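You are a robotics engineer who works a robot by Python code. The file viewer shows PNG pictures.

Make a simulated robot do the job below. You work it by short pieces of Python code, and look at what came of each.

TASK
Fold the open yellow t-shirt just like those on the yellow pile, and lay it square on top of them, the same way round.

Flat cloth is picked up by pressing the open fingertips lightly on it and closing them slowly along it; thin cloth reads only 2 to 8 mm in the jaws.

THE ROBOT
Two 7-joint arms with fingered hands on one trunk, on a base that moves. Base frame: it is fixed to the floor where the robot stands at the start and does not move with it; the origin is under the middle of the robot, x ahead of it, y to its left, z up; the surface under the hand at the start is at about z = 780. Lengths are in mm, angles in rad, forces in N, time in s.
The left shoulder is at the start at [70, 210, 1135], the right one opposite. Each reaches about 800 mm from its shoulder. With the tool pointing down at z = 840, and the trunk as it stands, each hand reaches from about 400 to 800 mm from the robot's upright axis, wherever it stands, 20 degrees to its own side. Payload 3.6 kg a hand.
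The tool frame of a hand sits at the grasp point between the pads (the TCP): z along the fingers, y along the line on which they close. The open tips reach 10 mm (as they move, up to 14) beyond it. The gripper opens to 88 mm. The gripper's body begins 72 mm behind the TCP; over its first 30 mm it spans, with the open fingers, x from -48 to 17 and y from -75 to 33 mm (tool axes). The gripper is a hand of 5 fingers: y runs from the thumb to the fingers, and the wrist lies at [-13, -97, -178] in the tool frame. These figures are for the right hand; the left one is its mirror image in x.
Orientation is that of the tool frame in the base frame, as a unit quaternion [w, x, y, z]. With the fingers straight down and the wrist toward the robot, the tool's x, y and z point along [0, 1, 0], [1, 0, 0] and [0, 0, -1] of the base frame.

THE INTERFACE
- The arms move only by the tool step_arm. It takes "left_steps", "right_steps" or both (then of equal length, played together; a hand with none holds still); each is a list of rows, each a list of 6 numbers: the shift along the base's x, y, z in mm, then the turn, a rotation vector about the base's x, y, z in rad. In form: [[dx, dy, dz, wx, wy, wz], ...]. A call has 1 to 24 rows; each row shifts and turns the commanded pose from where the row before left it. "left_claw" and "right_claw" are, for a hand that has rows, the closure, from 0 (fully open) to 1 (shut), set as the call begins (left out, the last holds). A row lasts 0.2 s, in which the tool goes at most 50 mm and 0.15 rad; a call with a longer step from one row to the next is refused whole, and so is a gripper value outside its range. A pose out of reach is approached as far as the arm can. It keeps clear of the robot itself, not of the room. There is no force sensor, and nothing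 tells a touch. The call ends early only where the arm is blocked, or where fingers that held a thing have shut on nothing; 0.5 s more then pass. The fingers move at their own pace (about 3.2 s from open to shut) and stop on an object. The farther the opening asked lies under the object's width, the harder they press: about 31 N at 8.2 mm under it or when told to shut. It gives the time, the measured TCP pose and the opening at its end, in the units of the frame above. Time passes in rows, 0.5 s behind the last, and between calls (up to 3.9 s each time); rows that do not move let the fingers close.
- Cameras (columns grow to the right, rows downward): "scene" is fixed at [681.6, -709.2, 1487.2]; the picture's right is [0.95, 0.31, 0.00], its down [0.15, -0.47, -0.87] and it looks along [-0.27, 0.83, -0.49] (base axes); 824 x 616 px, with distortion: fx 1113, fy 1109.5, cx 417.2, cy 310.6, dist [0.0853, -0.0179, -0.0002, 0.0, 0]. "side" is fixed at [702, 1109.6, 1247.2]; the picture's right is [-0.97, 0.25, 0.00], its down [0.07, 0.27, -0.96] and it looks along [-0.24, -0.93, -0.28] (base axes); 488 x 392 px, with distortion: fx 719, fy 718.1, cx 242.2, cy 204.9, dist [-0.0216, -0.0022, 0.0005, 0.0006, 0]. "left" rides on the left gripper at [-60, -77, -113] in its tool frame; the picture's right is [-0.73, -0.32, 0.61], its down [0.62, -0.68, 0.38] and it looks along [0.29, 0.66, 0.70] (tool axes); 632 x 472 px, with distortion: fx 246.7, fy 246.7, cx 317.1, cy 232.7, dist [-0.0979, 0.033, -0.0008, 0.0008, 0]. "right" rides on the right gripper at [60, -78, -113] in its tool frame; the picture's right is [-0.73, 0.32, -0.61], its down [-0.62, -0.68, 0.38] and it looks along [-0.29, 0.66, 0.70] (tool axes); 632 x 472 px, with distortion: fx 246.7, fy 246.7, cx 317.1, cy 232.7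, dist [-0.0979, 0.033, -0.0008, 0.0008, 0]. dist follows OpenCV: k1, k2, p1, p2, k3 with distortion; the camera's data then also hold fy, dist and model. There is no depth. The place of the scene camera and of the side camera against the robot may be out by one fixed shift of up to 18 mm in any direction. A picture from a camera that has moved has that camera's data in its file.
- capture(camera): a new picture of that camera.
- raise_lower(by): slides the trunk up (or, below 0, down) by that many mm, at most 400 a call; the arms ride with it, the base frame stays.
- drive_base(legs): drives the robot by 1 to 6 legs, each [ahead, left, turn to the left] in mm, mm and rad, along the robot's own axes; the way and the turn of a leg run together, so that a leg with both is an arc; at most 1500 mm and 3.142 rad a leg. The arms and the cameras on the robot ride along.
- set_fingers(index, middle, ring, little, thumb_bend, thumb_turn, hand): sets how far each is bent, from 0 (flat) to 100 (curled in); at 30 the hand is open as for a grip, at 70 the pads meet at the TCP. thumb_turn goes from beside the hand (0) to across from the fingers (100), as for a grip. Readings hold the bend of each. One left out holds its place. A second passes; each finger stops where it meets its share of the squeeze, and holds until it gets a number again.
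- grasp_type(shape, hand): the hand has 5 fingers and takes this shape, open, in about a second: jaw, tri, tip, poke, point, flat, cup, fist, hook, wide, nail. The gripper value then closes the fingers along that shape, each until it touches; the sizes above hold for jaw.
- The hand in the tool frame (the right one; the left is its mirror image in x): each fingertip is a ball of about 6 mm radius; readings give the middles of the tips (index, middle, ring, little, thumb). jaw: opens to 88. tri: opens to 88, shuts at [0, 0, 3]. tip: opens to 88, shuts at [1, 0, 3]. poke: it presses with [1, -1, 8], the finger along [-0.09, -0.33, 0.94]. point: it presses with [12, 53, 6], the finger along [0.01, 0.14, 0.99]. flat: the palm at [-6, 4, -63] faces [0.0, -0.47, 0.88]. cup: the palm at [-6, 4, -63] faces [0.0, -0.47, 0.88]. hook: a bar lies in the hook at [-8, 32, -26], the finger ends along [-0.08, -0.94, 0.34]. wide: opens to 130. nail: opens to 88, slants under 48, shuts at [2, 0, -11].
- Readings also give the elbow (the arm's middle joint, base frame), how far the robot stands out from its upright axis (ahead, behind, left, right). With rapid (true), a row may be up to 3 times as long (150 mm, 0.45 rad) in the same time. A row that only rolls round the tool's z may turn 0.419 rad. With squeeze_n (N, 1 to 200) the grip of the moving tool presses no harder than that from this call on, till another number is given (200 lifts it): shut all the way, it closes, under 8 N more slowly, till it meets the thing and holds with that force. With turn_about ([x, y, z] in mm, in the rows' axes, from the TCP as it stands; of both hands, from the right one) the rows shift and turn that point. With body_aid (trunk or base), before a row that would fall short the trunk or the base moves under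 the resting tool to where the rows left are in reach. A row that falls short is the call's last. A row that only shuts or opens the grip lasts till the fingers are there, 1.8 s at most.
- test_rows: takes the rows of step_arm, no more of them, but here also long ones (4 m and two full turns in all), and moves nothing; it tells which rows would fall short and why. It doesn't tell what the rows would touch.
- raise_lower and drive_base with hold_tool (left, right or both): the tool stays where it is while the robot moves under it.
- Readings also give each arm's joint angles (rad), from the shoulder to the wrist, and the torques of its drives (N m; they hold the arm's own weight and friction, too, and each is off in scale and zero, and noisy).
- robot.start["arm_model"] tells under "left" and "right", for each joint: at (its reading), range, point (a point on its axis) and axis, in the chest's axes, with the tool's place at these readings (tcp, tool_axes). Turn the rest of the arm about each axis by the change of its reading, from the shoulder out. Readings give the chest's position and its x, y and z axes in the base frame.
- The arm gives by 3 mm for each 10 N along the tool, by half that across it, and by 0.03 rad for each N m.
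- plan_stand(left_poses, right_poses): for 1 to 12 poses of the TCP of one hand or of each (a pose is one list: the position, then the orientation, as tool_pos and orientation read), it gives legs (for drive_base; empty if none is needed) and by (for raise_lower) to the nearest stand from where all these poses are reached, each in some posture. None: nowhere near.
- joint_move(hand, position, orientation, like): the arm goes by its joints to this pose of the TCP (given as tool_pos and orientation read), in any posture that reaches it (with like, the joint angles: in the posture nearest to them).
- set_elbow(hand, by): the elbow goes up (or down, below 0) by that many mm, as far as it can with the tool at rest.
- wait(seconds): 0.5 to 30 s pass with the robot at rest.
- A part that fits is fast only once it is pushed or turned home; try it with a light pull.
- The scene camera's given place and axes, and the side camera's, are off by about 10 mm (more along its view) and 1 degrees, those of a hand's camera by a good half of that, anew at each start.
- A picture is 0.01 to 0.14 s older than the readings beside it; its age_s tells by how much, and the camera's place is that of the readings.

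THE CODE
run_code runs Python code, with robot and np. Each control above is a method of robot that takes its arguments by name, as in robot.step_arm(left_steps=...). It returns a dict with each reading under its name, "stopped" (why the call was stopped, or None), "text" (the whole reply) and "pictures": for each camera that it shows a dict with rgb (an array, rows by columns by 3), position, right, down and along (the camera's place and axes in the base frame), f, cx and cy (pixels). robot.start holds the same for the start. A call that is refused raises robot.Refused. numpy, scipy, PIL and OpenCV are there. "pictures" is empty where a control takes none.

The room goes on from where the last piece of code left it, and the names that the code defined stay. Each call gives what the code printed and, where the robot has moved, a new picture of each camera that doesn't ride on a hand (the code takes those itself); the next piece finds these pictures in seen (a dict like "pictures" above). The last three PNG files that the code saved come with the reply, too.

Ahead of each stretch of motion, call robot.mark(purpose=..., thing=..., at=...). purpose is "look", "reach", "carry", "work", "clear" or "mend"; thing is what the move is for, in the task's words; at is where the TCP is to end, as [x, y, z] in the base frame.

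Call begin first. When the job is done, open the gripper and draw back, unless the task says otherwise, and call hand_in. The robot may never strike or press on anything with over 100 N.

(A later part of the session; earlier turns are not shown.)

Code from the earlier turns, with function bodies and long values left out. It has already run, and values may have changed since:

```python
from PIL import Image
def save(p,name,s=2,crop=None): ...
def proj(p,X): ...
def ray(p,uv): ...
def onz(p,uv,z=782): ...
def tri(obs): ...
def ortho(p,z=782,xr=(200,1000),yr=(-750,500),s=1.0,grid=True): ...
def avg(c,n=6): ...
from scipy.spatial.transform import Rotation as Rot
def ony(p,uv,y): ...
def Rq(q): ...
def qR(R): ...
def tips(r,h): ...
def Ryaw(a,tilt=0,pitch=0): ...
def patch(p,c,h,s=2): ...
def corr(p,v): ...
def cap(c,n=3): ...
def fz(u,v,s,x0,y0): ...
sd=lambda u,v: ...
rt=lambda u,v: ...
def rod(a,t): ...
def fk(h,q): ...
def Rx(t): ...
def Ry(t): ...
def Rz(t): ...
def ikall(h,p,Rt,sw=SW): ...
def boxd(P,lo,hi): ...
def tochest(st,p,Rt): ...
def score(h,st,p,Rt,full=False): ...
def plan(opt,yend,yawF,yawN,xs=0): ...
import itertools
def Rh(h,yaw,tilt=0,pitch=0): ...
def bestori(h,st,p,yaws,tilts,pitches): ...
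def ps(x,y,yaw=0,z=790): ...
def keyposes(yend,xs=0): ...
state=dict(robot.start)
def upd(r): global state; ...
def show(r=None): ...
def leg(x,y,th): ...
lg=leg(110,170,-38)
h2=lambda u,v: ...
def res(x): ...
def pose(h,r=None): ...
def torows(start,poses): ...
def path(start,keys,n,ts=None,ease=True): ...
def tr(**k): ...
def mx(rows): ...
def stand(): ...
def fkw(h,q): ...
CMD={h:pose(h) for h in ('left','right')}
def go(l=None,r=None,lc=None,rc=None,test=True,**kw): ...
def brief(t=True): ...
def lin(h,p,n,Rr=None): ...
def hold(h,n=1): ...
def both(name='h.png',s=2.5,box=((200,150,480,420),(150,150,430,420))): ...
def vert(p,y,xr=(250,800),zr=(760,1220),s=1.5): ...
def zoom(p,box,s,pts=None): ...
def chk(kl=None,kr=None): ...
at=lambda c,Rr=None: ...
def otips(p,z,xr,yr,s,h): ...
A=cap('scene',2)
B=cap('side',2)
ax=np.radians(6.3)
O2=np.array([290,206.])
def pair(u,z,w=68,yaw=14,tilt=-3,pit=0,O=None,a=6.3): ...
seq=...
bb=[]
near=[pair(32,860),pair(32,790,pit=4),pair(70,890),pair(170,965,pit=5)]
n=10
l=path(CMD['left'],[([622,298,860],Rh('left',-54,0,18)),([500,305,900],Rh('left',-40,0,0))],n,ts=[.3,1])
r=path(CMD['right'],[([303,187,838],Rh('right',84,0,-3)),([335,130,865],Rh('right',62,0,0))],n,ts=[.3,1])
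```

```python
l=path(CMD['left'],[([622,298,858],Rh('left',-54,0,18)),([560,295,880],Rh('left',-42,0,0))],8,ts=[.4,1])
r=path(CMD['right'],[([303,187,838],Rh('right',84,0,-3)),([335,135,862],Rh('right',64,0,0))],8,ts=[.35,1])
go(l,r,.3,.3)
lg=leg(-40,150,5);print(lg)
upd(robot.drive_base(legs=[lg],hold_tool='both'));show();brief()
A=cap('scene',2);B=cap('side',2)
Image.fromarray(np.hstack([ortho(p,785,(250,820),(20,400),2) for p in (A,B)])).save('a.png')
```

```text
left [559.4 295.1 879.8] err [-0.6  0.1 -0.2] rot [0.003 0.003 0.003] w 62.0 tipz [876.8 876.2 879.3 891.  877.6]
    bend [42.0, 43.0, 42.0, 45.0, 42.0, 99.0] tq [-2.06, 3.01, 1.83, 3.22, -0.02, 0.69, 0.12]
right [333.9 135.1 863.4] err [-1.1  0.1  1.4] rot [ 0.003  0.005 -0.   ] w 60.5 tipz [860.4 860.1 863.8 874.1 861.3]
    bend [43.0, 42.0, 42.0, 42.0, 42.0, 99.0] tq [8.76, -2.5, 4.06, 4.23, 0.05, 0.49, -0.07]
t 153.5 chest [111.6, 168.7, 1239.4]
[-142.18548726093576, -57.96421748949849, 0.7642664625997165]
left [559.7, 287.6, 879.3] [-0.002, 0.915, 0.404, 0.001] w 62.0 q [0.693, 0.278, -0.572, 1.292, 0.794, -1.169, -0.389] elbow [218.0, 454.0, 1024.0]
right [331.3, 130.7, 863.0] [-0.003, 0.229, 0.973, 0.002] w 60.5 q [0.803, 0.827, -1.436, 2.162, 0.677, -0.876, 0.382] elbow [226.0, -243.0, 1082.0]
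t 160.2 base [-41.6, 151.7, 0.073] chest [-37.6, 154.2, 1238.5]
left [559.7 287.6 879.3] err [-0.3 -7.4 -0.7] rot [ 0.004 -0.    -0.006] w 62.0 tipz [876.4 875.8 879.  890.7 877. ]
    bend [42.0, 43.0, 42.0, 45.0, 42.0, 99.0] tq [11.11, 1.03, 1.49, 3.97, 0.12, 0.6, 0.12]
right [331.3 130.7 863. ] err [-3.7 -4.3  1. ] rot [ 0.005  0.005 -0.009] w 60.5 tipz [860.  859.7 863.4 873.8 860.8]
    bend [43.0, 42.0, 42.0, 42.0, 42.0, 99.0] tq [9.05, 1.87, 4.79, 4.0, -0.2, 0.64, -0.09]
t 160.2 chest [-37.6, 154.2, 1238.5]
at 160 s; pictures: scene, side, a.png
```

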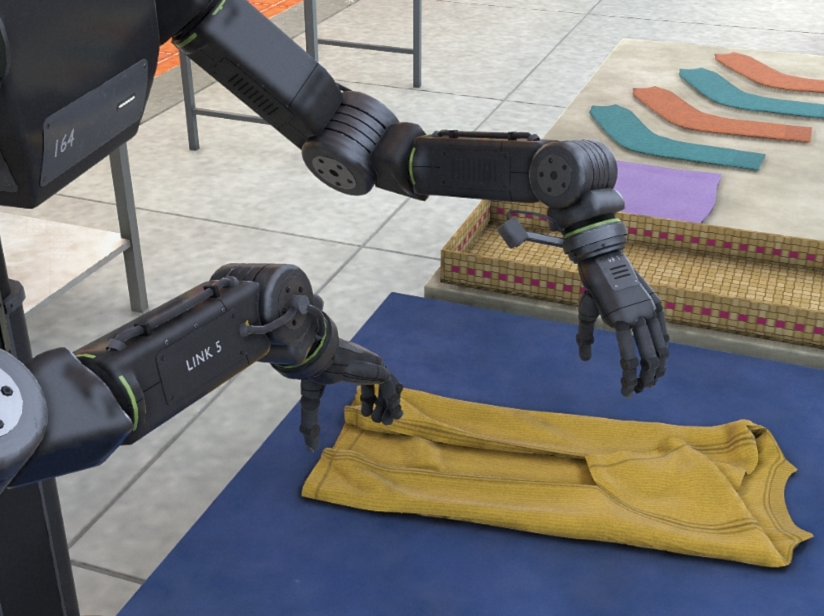

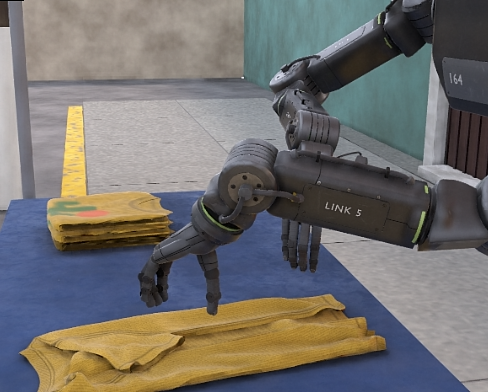

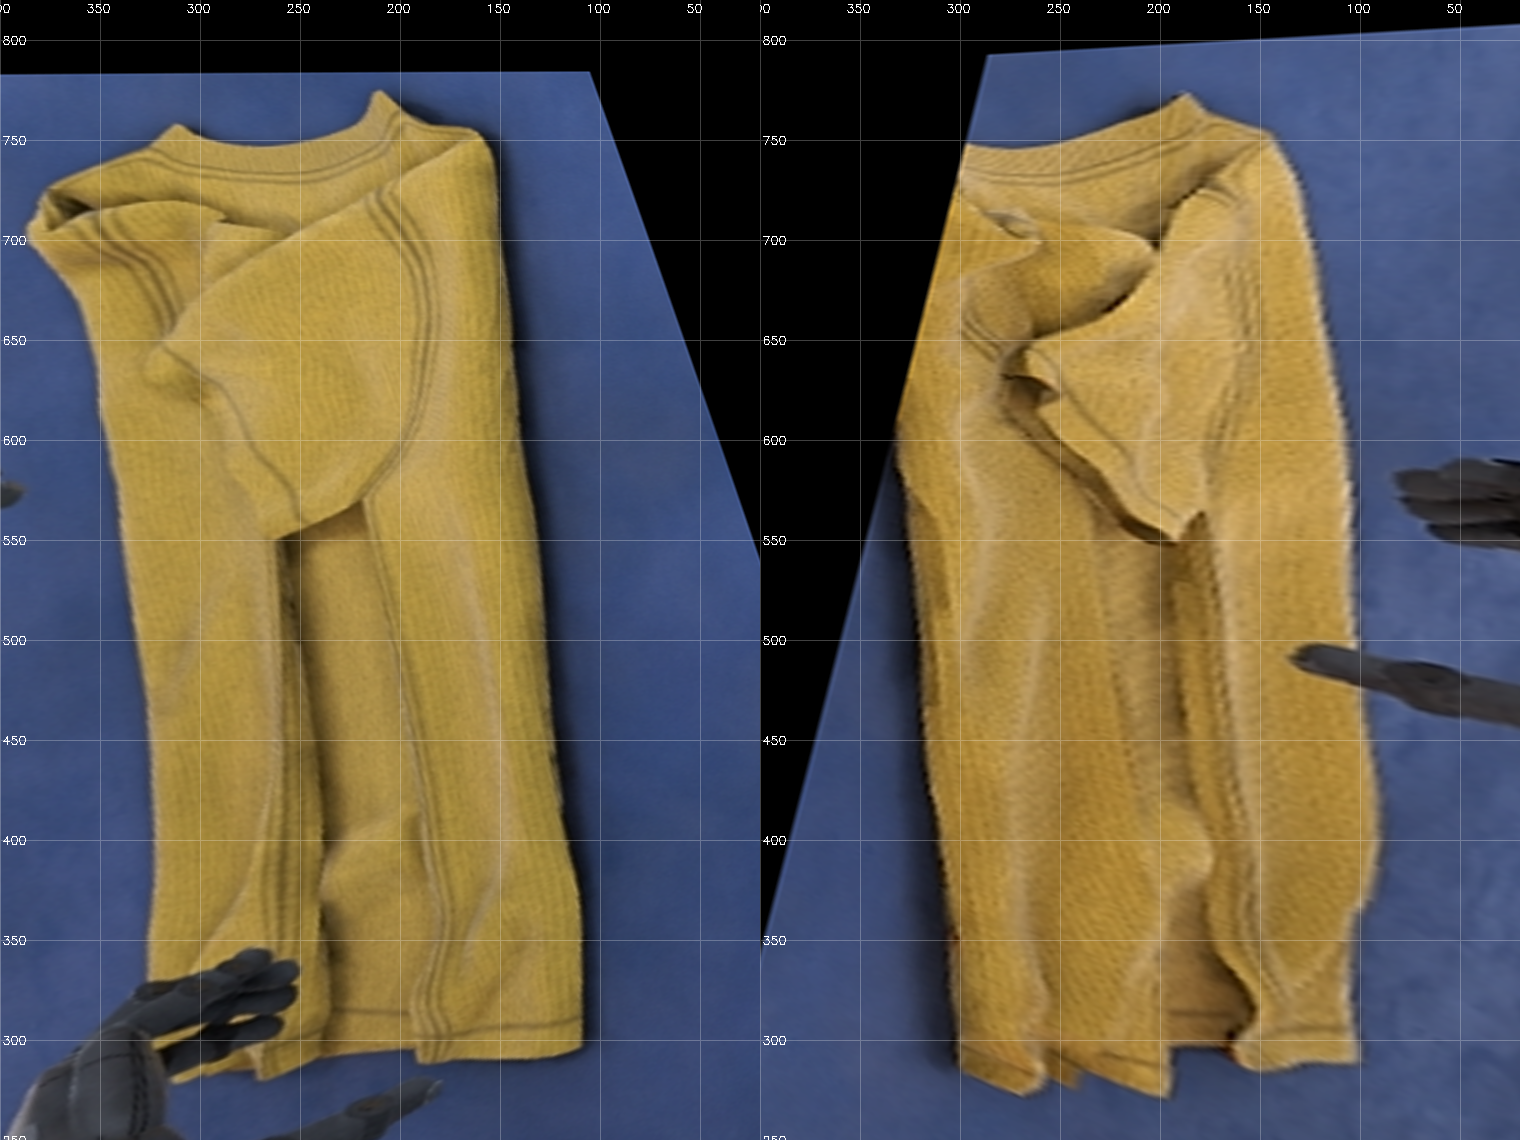

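```python
def resync():
    CMD['left']=pose('left');p,Rr=pose('right');CMD['right']=(p+[1.3,0,-.9],Rot.from_rotvec([-.002,-.005,-.002]).as_matrix()@Rr)
resync()
O2=np.array([289,206.])
PL,PR=pair(31,832,68,15,-2,4.5)
PL=(PL[0]+[1,0,0],PL[1]);PR=(PR[0]+[-1,0,0],PR[1]);print(PL[0],PR[0])
n=14
l=path(CMD['left'],[([380,282,862],Rh('left',-16,-2,3)),PL],n,ts=[.7,1]);r=path(CMD['right'],[([330,138,858],Rh('right',30,-2,3)),PR],n,ts=[.7,1])
print(chk([PL,(PL[0]-[0,0,42],PL[1]),pair(70,890,68,15,-2)[0],pair(170,965,68,15,-2,5)[0]],[PR,(PR[0]-[0,0,42],PR[1]),pair(70,890,68,15,-2)[1],pair(170,965,68,15,-2,5)[1]]))
go(l,r)
upd(robot.set_fingers(hand='left',index=68,middle=68,ring=68,little=68,thumb_bend=35))
upd(robot.set_fingers(hand='right',index=68,middle=68,ring=68,little=68,thumb_bend=35))
Lc=cap('left',2);Rc=cap('right',2)
Image.fromarray(np.hstack([otips(Lc,784,(240,400),(170,340),4.5,'left'),otips(Rc,784,(240,400),(80,250),4.5,'right')])).save('a.png')
both('b.png')
```

```text
[313.35085646 276.99110861 832.        ] [326.27472277 141.81241867 832.        ]
every row is in reach
left [312.4 279.  832.2] err [-1.   2.   0.2] rot [ 0.001 -0.001  0.002] w 62.0 tipz [832.5 831.3 834.1 845.1 826.8]
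    bend [42.0, 43.0, 42.0, 45.0, 42.0, 99.0] tq [2.24, 0.87, -0.2, 3.98, -0.2, 0.81, 0.11]
right [324.4 143.1 832.7] err [-1.9  1.3  0.7] rot [0.003 0.005 0.006] w 60.5 tipz [832.5 831.7 835.1 845.  827.8]
    bend [43.0, 42.0, 42.0, 42.0, 42.0, 99.0] tq [6.88, 1.02, 3.33, 4.95, -0.44, 0.3, -0.02]
t 164.5 chest [-39.7, 154.6, 1239.0]
at 167 s; pictures: scene, side, a.png, b.png
```

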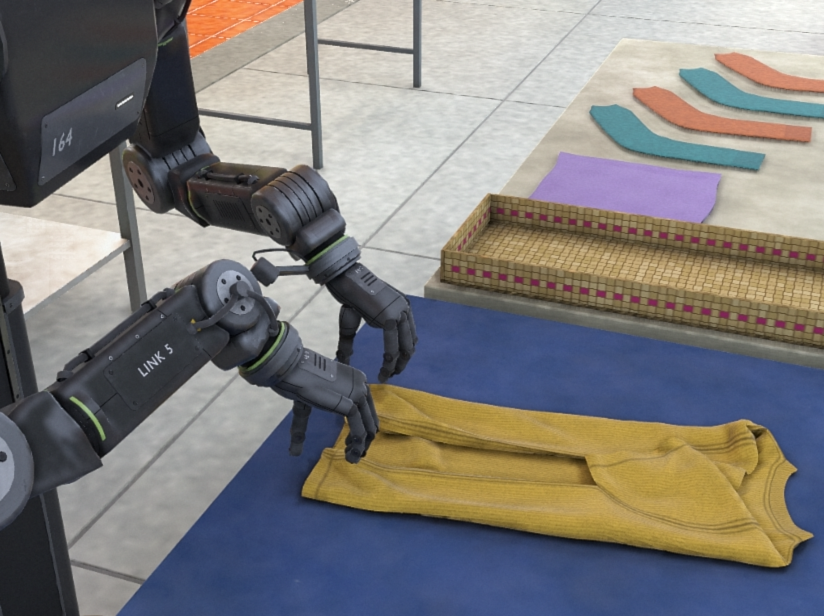

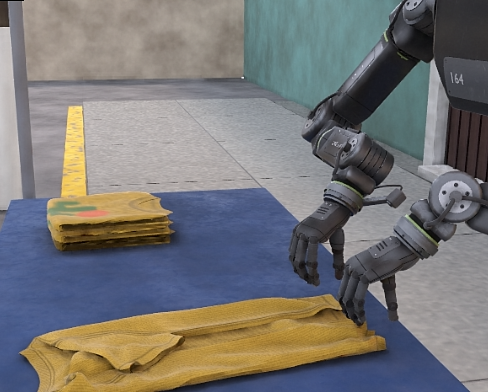

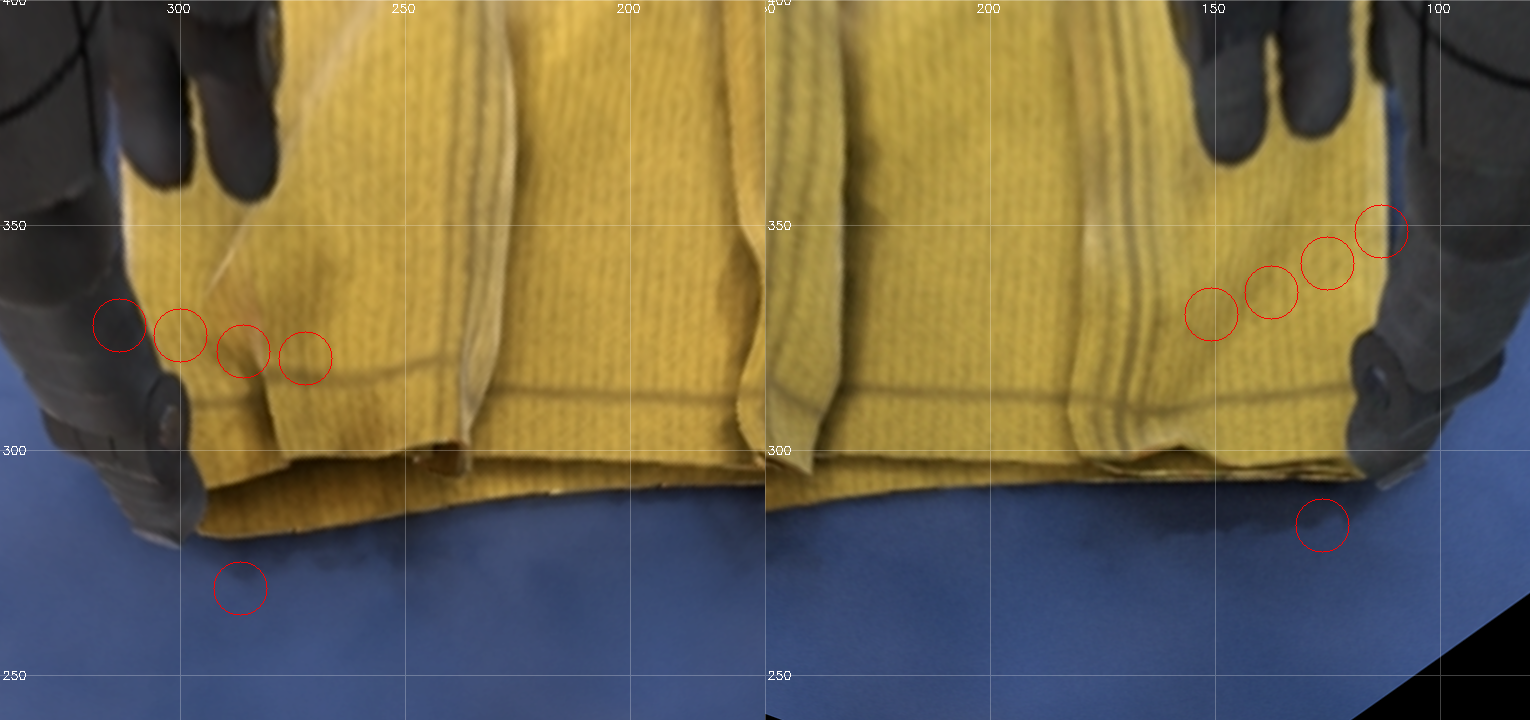

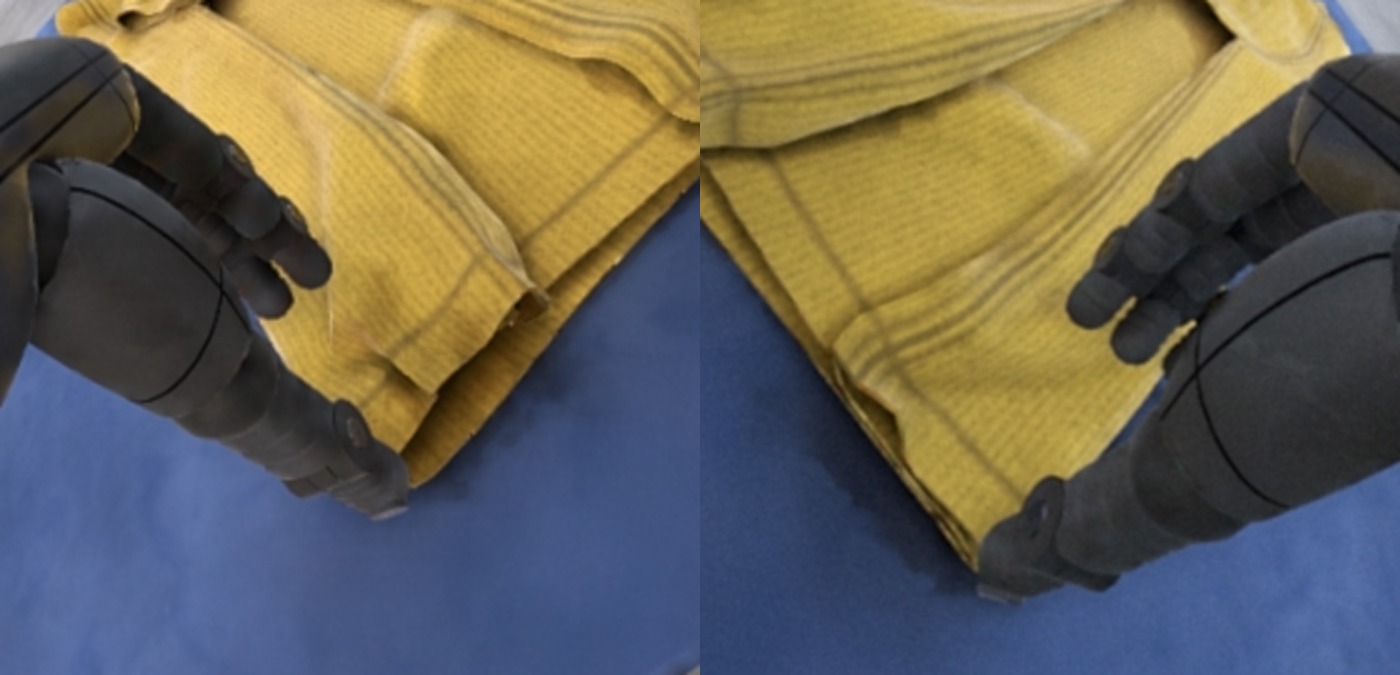

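```python
go(lin('left',[315,272,789.8],5),lin('right',[326,143,788.8],5),test=False)
upd(robot.set_fingers(hand='left',thumb_bend=71))
upd(robot.set_fingers(hand='right',thumb_bend=71));brief()
both('a.png')
```

```text
left [314.6 274.2 793.1] err [-0.4  2.2  3.3] rot [-0.001 -0.005  0.002] w 38.0 tipz [791.4 790.8 793.4 803.2 785.8]
    bend [68.0, 68.0, 68.0, 68.0, 33.0, 99.0] tq [0.27, 1.37, -0.78, 1.79, 0.12, -0.59, 0.04]
right [324.3 144.3 792.3] err [-1.7  1.3  3.5] rot [0.005 0.001 0.006] w 38.8 tipz [790.2 789.7 791.8 801.7 785.6]
    bend [68.0, 69.0, 68.0, 68.0, 34.0, 99.0] tq [3.7, 1.91, 1.42, 2.81, 0.24, -0.12, 0.0]
t 168.0 chest [-40.9, 154.5, 1239.4]
left [314.5 274.1 793.3] err [-0.5  2.1  3.5] rot [-0.001 -0.005  0.002] w 0.0 tipz [790.1 791.  793.6 803.4 790.8]
    bend [67.0, 68.0, 68.0, 68.0, 71.0, 100.0] tq [0.25, 1.62, -0.91, 1.77, 0.14, -0.5, 0.01]
right [324.1 144.2 792.4] err [-1.9  1.2  3.6] rot [0.005 0.001 0.006] w 1.2 tipz [789.1 789.8 791.9 801.8 789.9]
    bend [67.0, 68.0, 68.0, 68.0, 69.0, 100.0] tq [4.71, 1.85, 1.96, 3.11, 0.21, -0.18, 0.0]
t 170.7 chest [-41.0, 154.5, 1239.1]
at 171 s; pictures: scene, side, a.png
```

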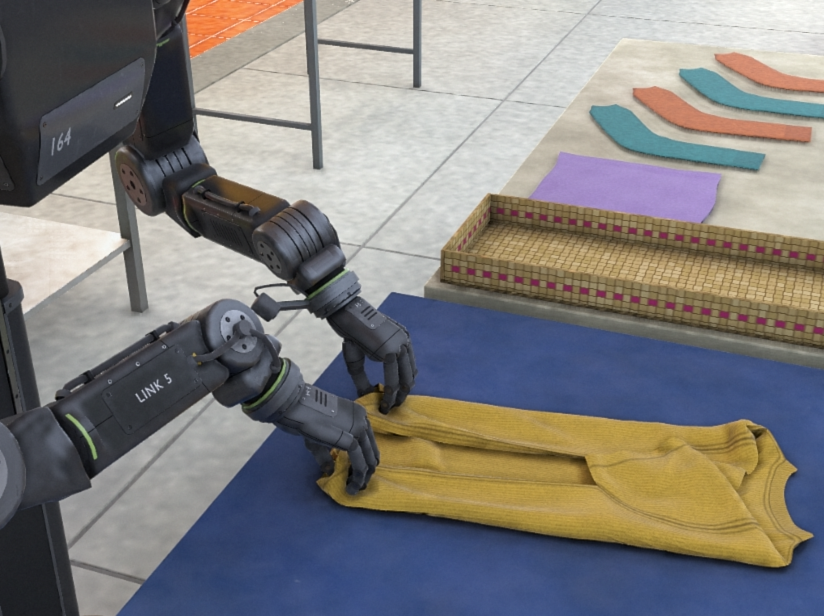

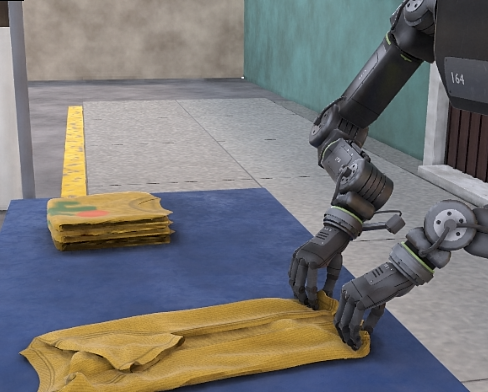

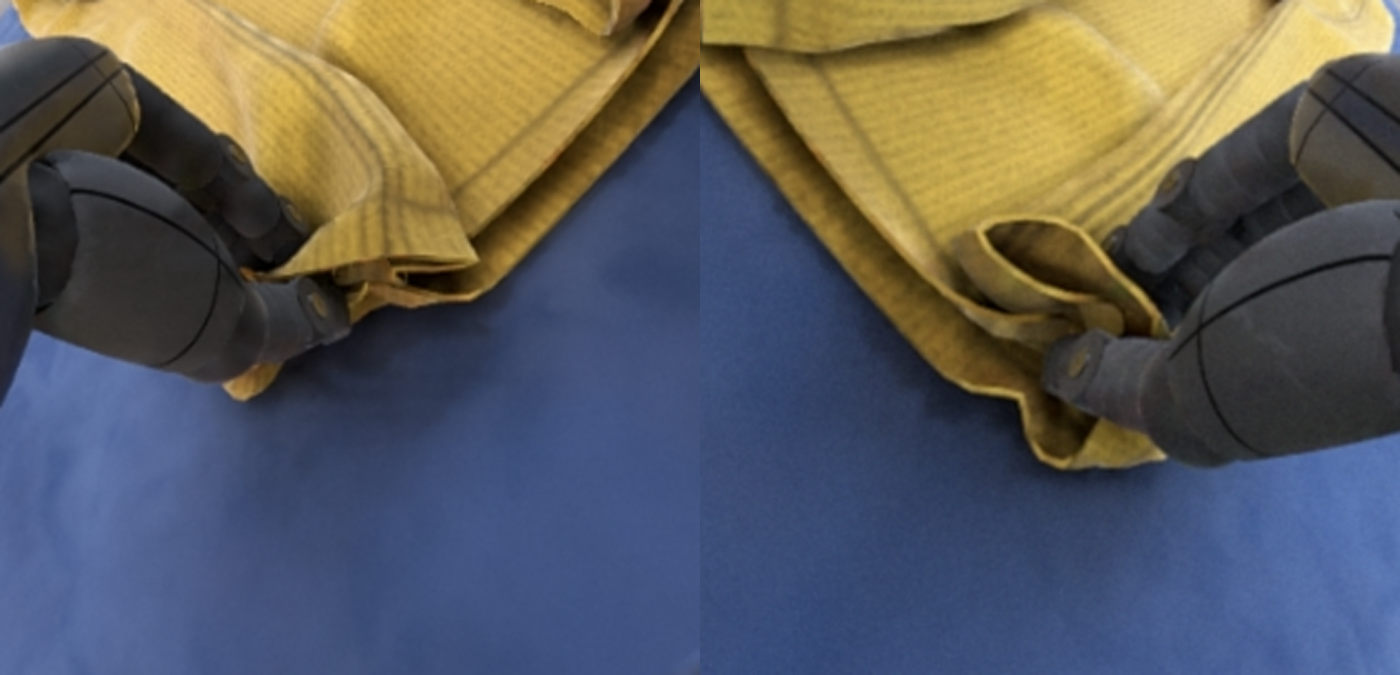

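```python
show()
pr=cap('right',1); pl=cap('left',1); ps=cap('scene',1)
save(pr,'r.png',2); save(pl,'l.png',2); save(ps,'s.png',1.5)
```

```text
left [314.5, 274.1, 793.3] [0.043, 0.757, 0.652, 0.014] w 0.0 q [-0.246, 0.377, -0.543, 2.119, -0.117, -1.033, 0.506] elbow [-41.0, 465.0, 951.0]
right [324.1, 144.2, 792.4] [0.006, 0.562, 0.826, 0.044] w 1.2 q [0.384, 0.621, -1.318, 2.053, -0.119, -1.161, 1.175] elbow [161.0, -197.0, 995.0]
t 170.7 base [-41.5, 151.7, 0.073] chest [-41.0, 154.5, 1239.1]
at 171 s; pictures: r.png, l.png, s.png
```

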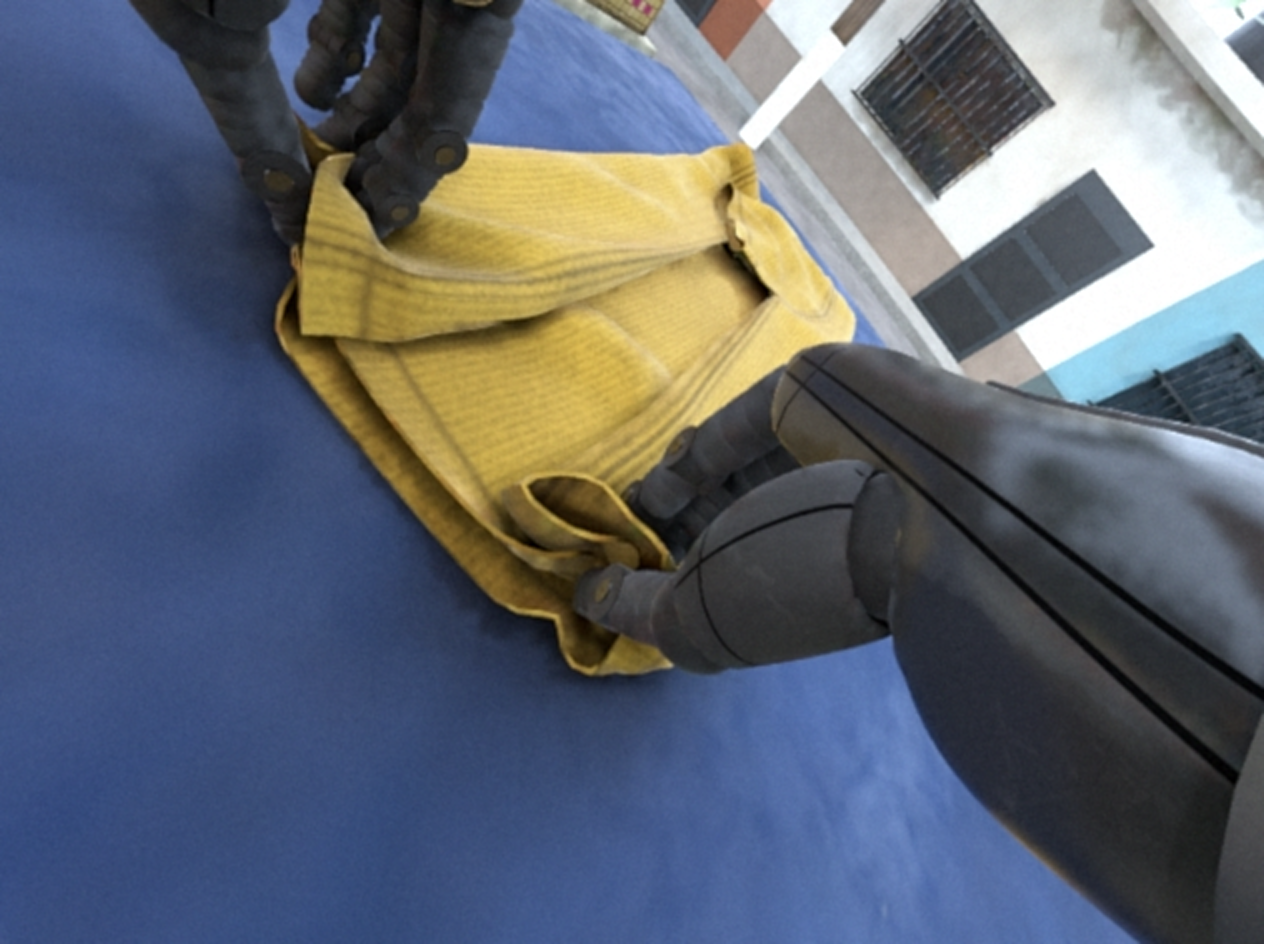

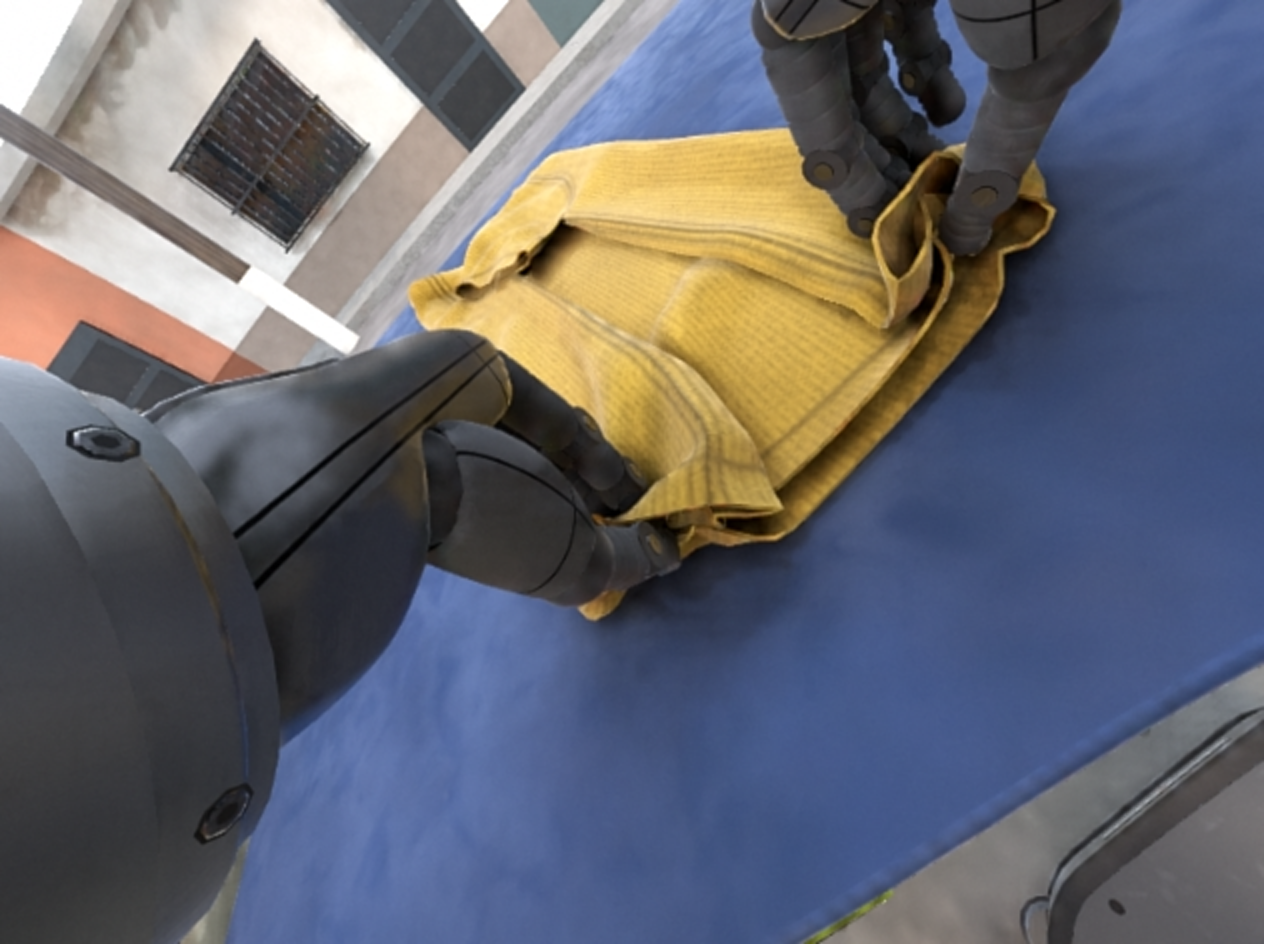

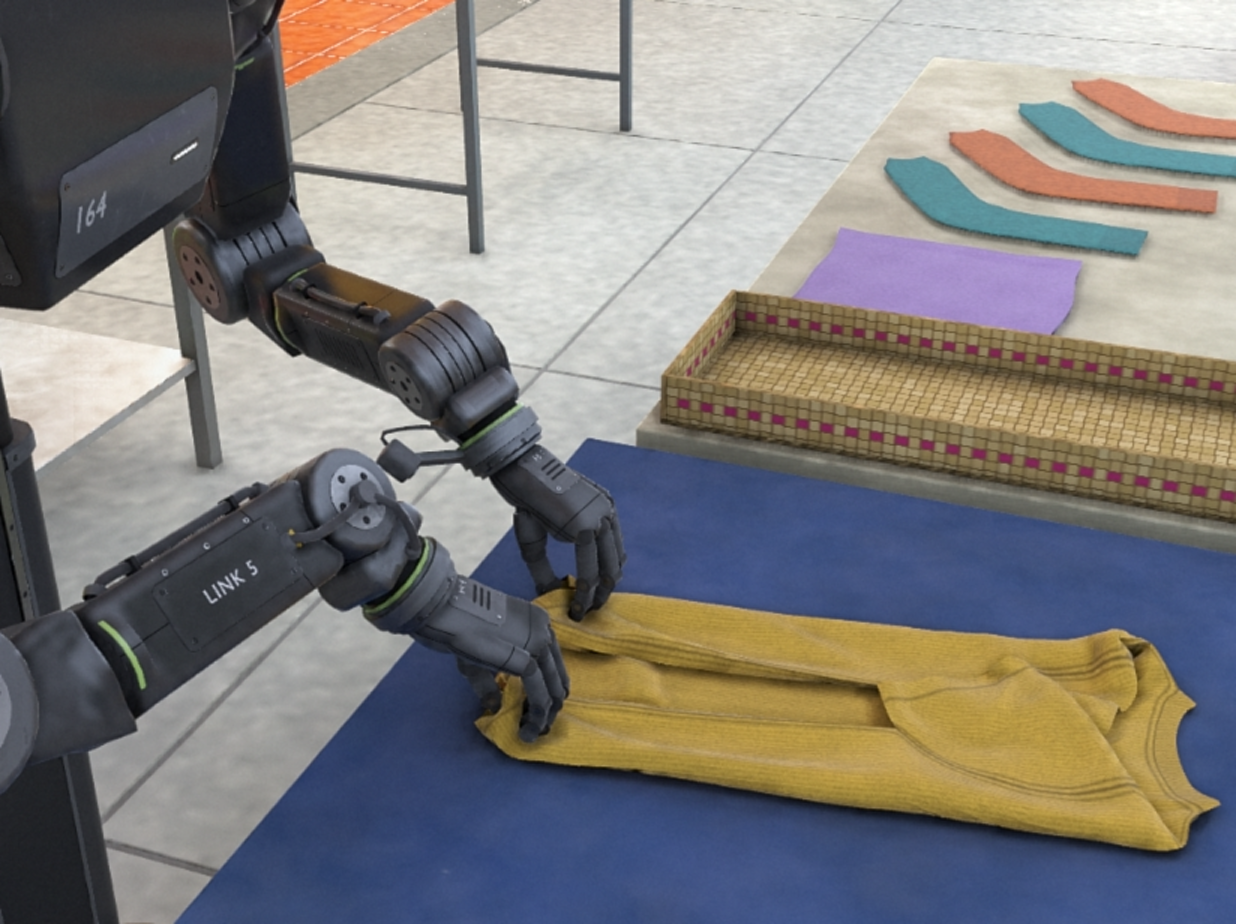

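```python
print(np.round(tips(state,'right'),1)); print(np.round(tips(state,'left'),1))
pr=cap('right',3); pl=cap('left',3); ps=cap('scene',3)
save(pr,'r.png',6,(220,210,380,360)); save(pl,'l.png',6,(400,40,560,190)); save(ps,'s.png',6,(290,350,450,530))
print({k:v for k,v in state.items() if k not in ('pictures','text')})
```

```text
[[330.8 152.6 789.1]
 [334.6 138.6 789.8]
 [341.1 126.2 791.9]
 [345.7 114.6 801.8]
 [317.  144.2 789.9]]
[[323.2 268.4 790.1]
 [323.6 281.1 791. ]
 [327.  295.2 793.6]
 [329.3 308.7 803.4]
 [309.3 272.1 790.8]]
{'stopped': None, 't': 170.7, 'left_tool_pos': [314.5, 274.1, 793.3], 'left_orientation': [0.043, 0.757, 0.652, 0.014], 'left_width': 0.0, 'left_shape': 'fingers', 'left_bend': [67.0, 68.0, 68.0, 68.0, 71.0, 100.0], 'left_fingertips': [[-4.2, 9.1, 4.1], [8.4, 7.7, 2.7], [22.7, 9.3, -0.3], [36.1, 10.4, -10.5], [-2.7, -5.0, 2.2]], 'left_joint angles': [-0.246, 0.377, -0.543, 2.119, -0.117, -1.033, 0.506], 'left_joint torques': [0.25, 1.62, -0.91, 1.77, 0.14, -0.5, 0.01], 'left_elbow': [-41.0, 465.0, 951.0], 'right_tool_pos': [324.1, 144.2, 792.4], 'right_orientation': [0.006, 0.562, 0.826, 0.044], 'right_width': 1.2, 'right_shape': 'fingers', 'right_bend': [67.0, 68.0, 68.0, 68.0, 69.0, 100.0], 'right_fingertips': [[5.2, 9.0, 4.2], [-9.2, 7.5, 2.8], [-23.0, 9.2, 0.3], [-35.1, 10.0, -10.0], [2.5, -6.8, 2.1]], 'right_joint angles': [0.384, 0.621, -1.318, 2.053, -0.119, -1.161, 1.175], 'right_joint torques': [4.71, 1.85, 1.96, 3.11, 0.21, -0.18, 0.0], 'right_elbow': [161.0, -197.0, 995.0], 'trunk travel left (down, up)': [-774.0, 166.0], 'robot x, y, heading': [-41.5, 151.7, 0.073], 'stands out': [410.0, 270.0, 380.0, 430.0], 'chest position': [-41.0, 154.5, 1239.1], 'chest axes': [[0.9973, 0.0735, -0.0001], [-0.0735, 0.9973, 0.0], [0.0001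, 0.0, 1.0]]}
at 171 s; pictures: r.png, l.png, s.png
```

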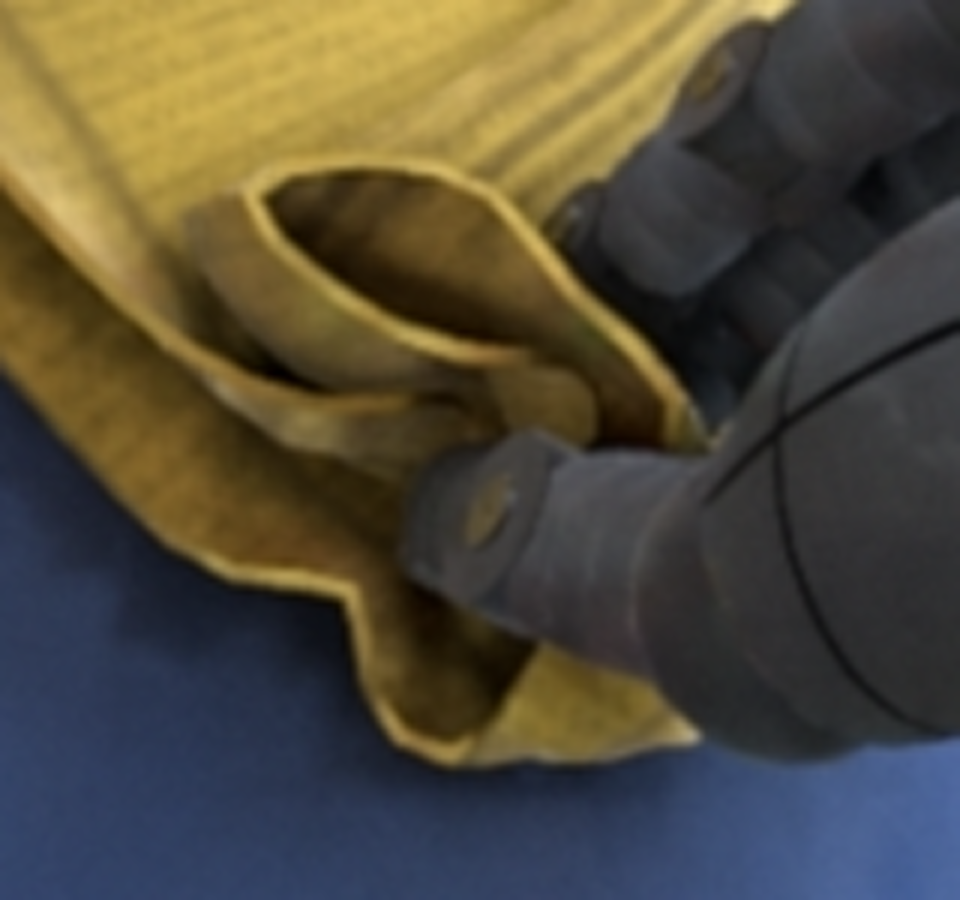

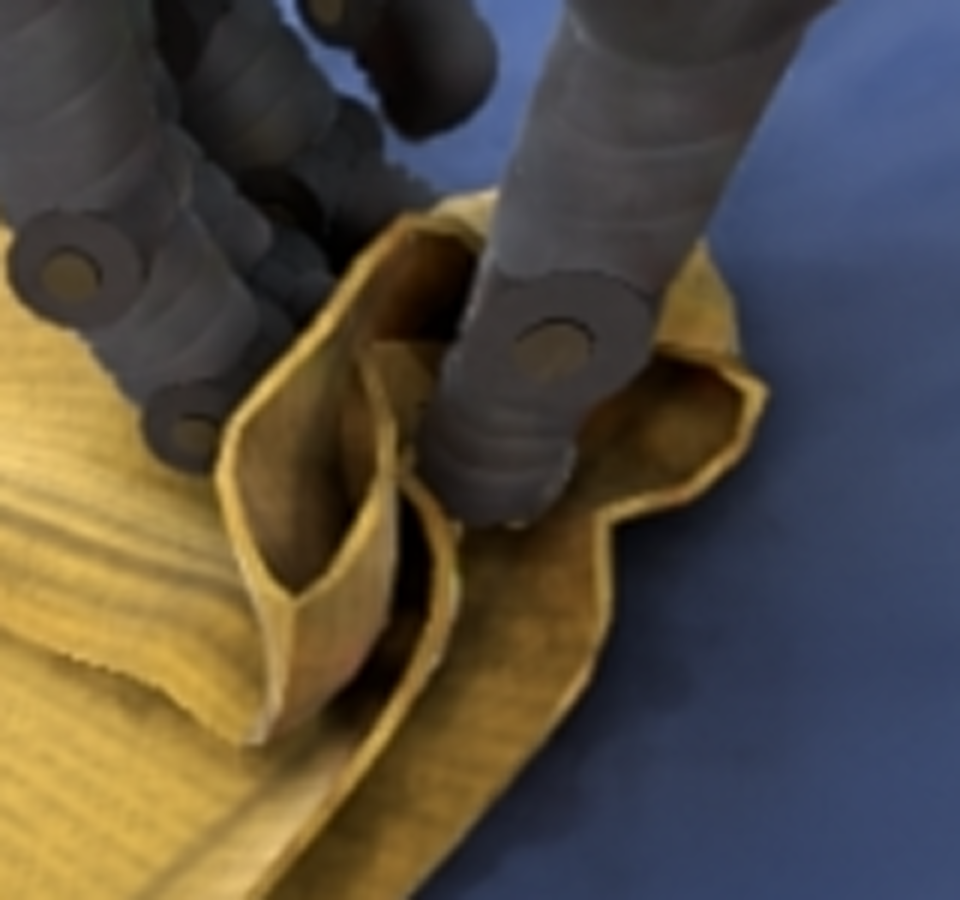

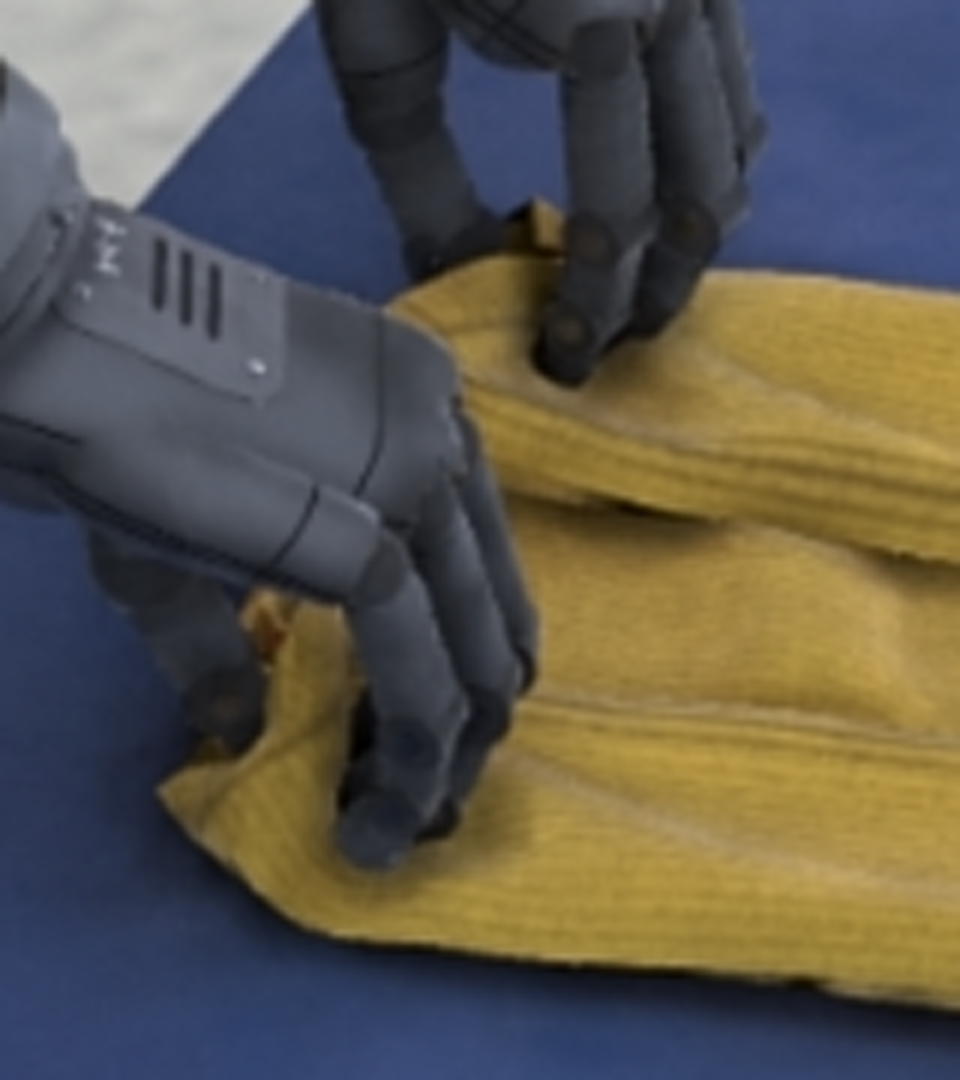

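```python
robot.mark(purpose='mend',thing='hem of the yellow t-shirt',at=[326,143,790])
r=robot.set_fingers(thumb_bend=42,hand='right'); upd(r); show()
print(r['right_fingertips'], r['right_bend']); print(np.round(tips(state,'right'),1))
pr=cap('right',3); pl=cap('left',3)
save(pr,'r.png',5,(200,210,400,400)); save(pl,'l.png',5,(400,30,600,200))
```

```text
left [314.6, 274.1, 793.2] [0.044, 0.757, 0.652, 0.013] w 0.0 q [-0.246, 0.377, -0.543, 2.121, -0.117, -1.033, 0.506] elbow [-41.0, 465.0, 951.0]
right [325.2, 144.8, 792.8] [0.005, 0.562, 0.826, 0.043] w 22.0 q [0.386, 0.62, -1.316, 2.053, -0.112, -1.162, 1.173] elbow [162.0, -197.0, 995.0]
t 171.6 base [-41.5, 151.7, 0.073] chest [-40.6, 154.7, 1239.1]
[[4.3, 7.6, 3.1], [-9.4, 6.8, 3.2], [-23.0, 9.2, 0.3], [-35.1, 10.0, -10.0], [0.4, -28.5, 2.1]] [68.0, 70.0, 68.0, 68.0, 55.0, 99.0]
[[330.8 151.8 790.5]
 [335.2 138.8 789.8]
 [342.2 126.8 792.3]
 [346.8 115.2 802.1]
 [298.7 134.9 788.5]]
at 172 s; pictures: scene, side, r.png, l.png
```

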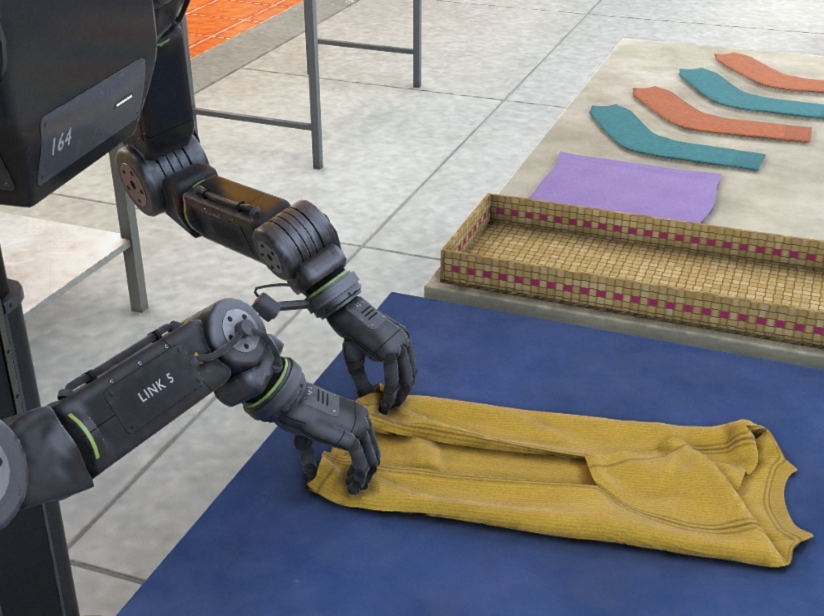

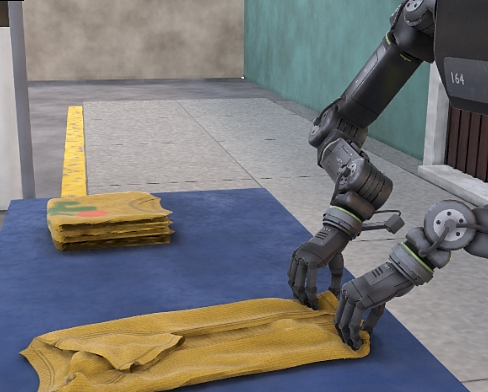

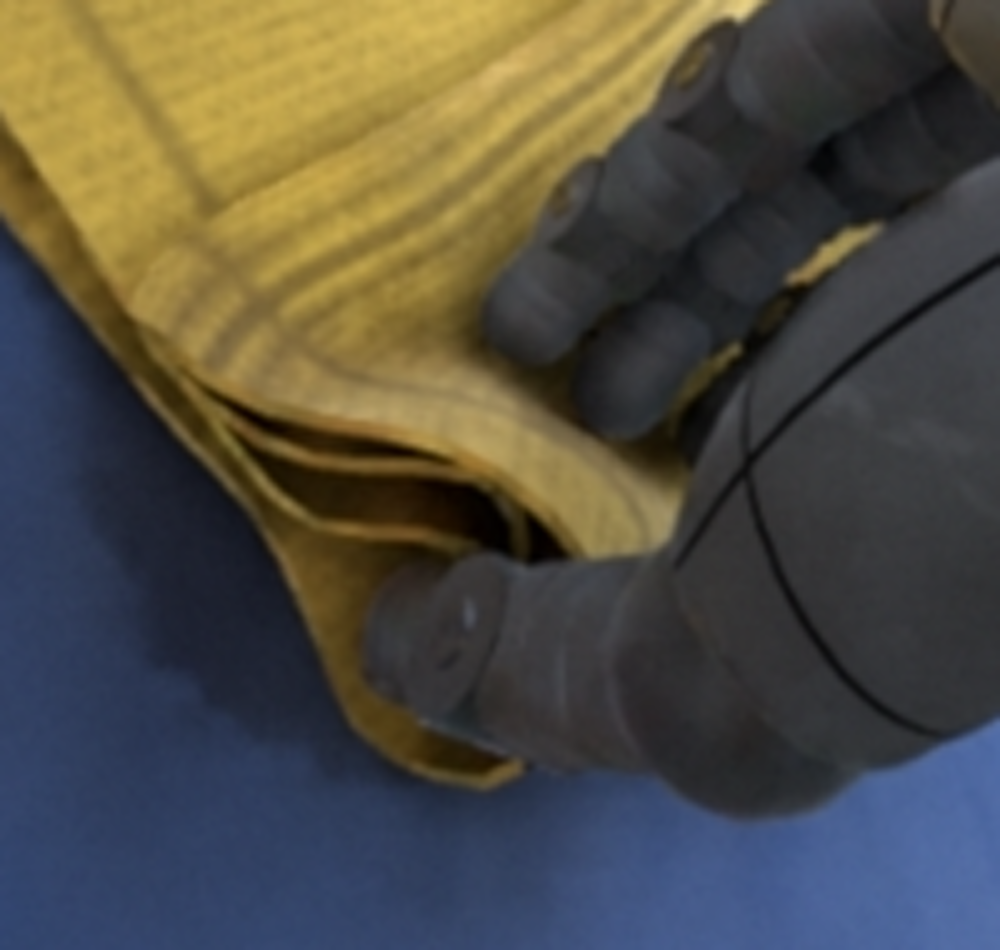

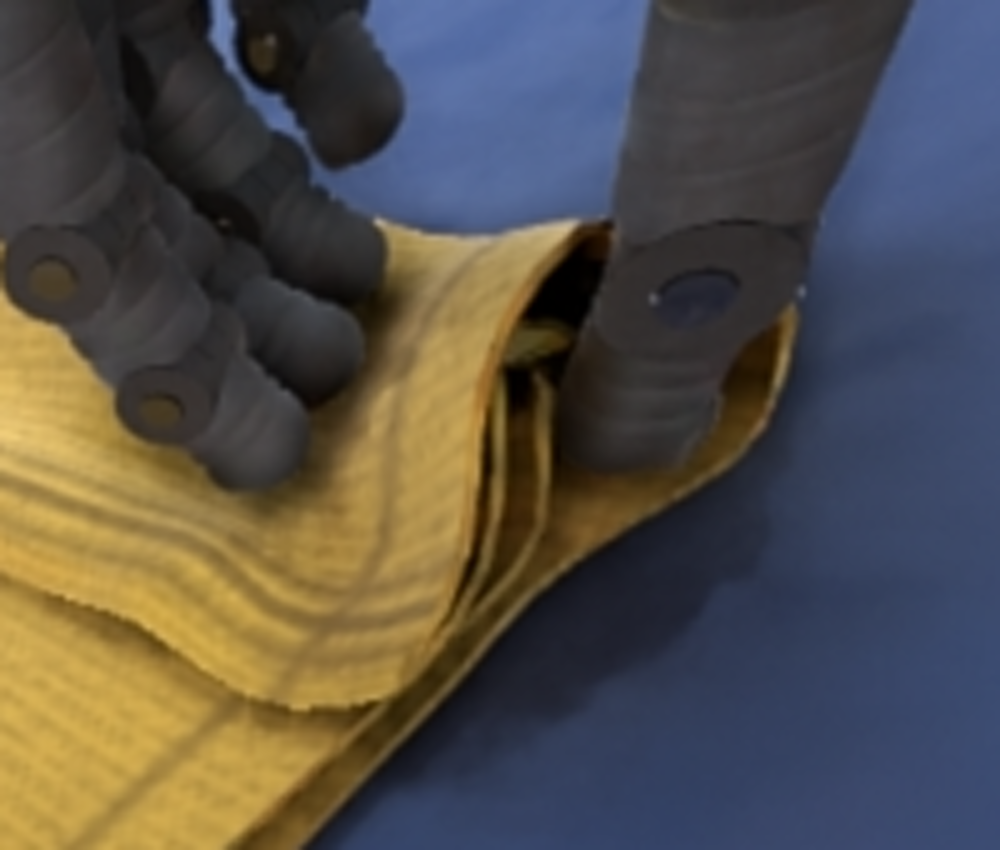

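```python
r=robot.capture(camera='right')
print({k:v for k,v in r.items() if k not in ('pictures',)})
pr=cap('right',3); pl=cap('left',3)
save(pr,'r.png',5,(200,210,400,400)); save(pl,'l.png',5,(400,30,600,200))
```

```text
{'stopped': None, 'text': 'taken', 'taken': ''}
at 172 s; pictures: r.png, l.png
```

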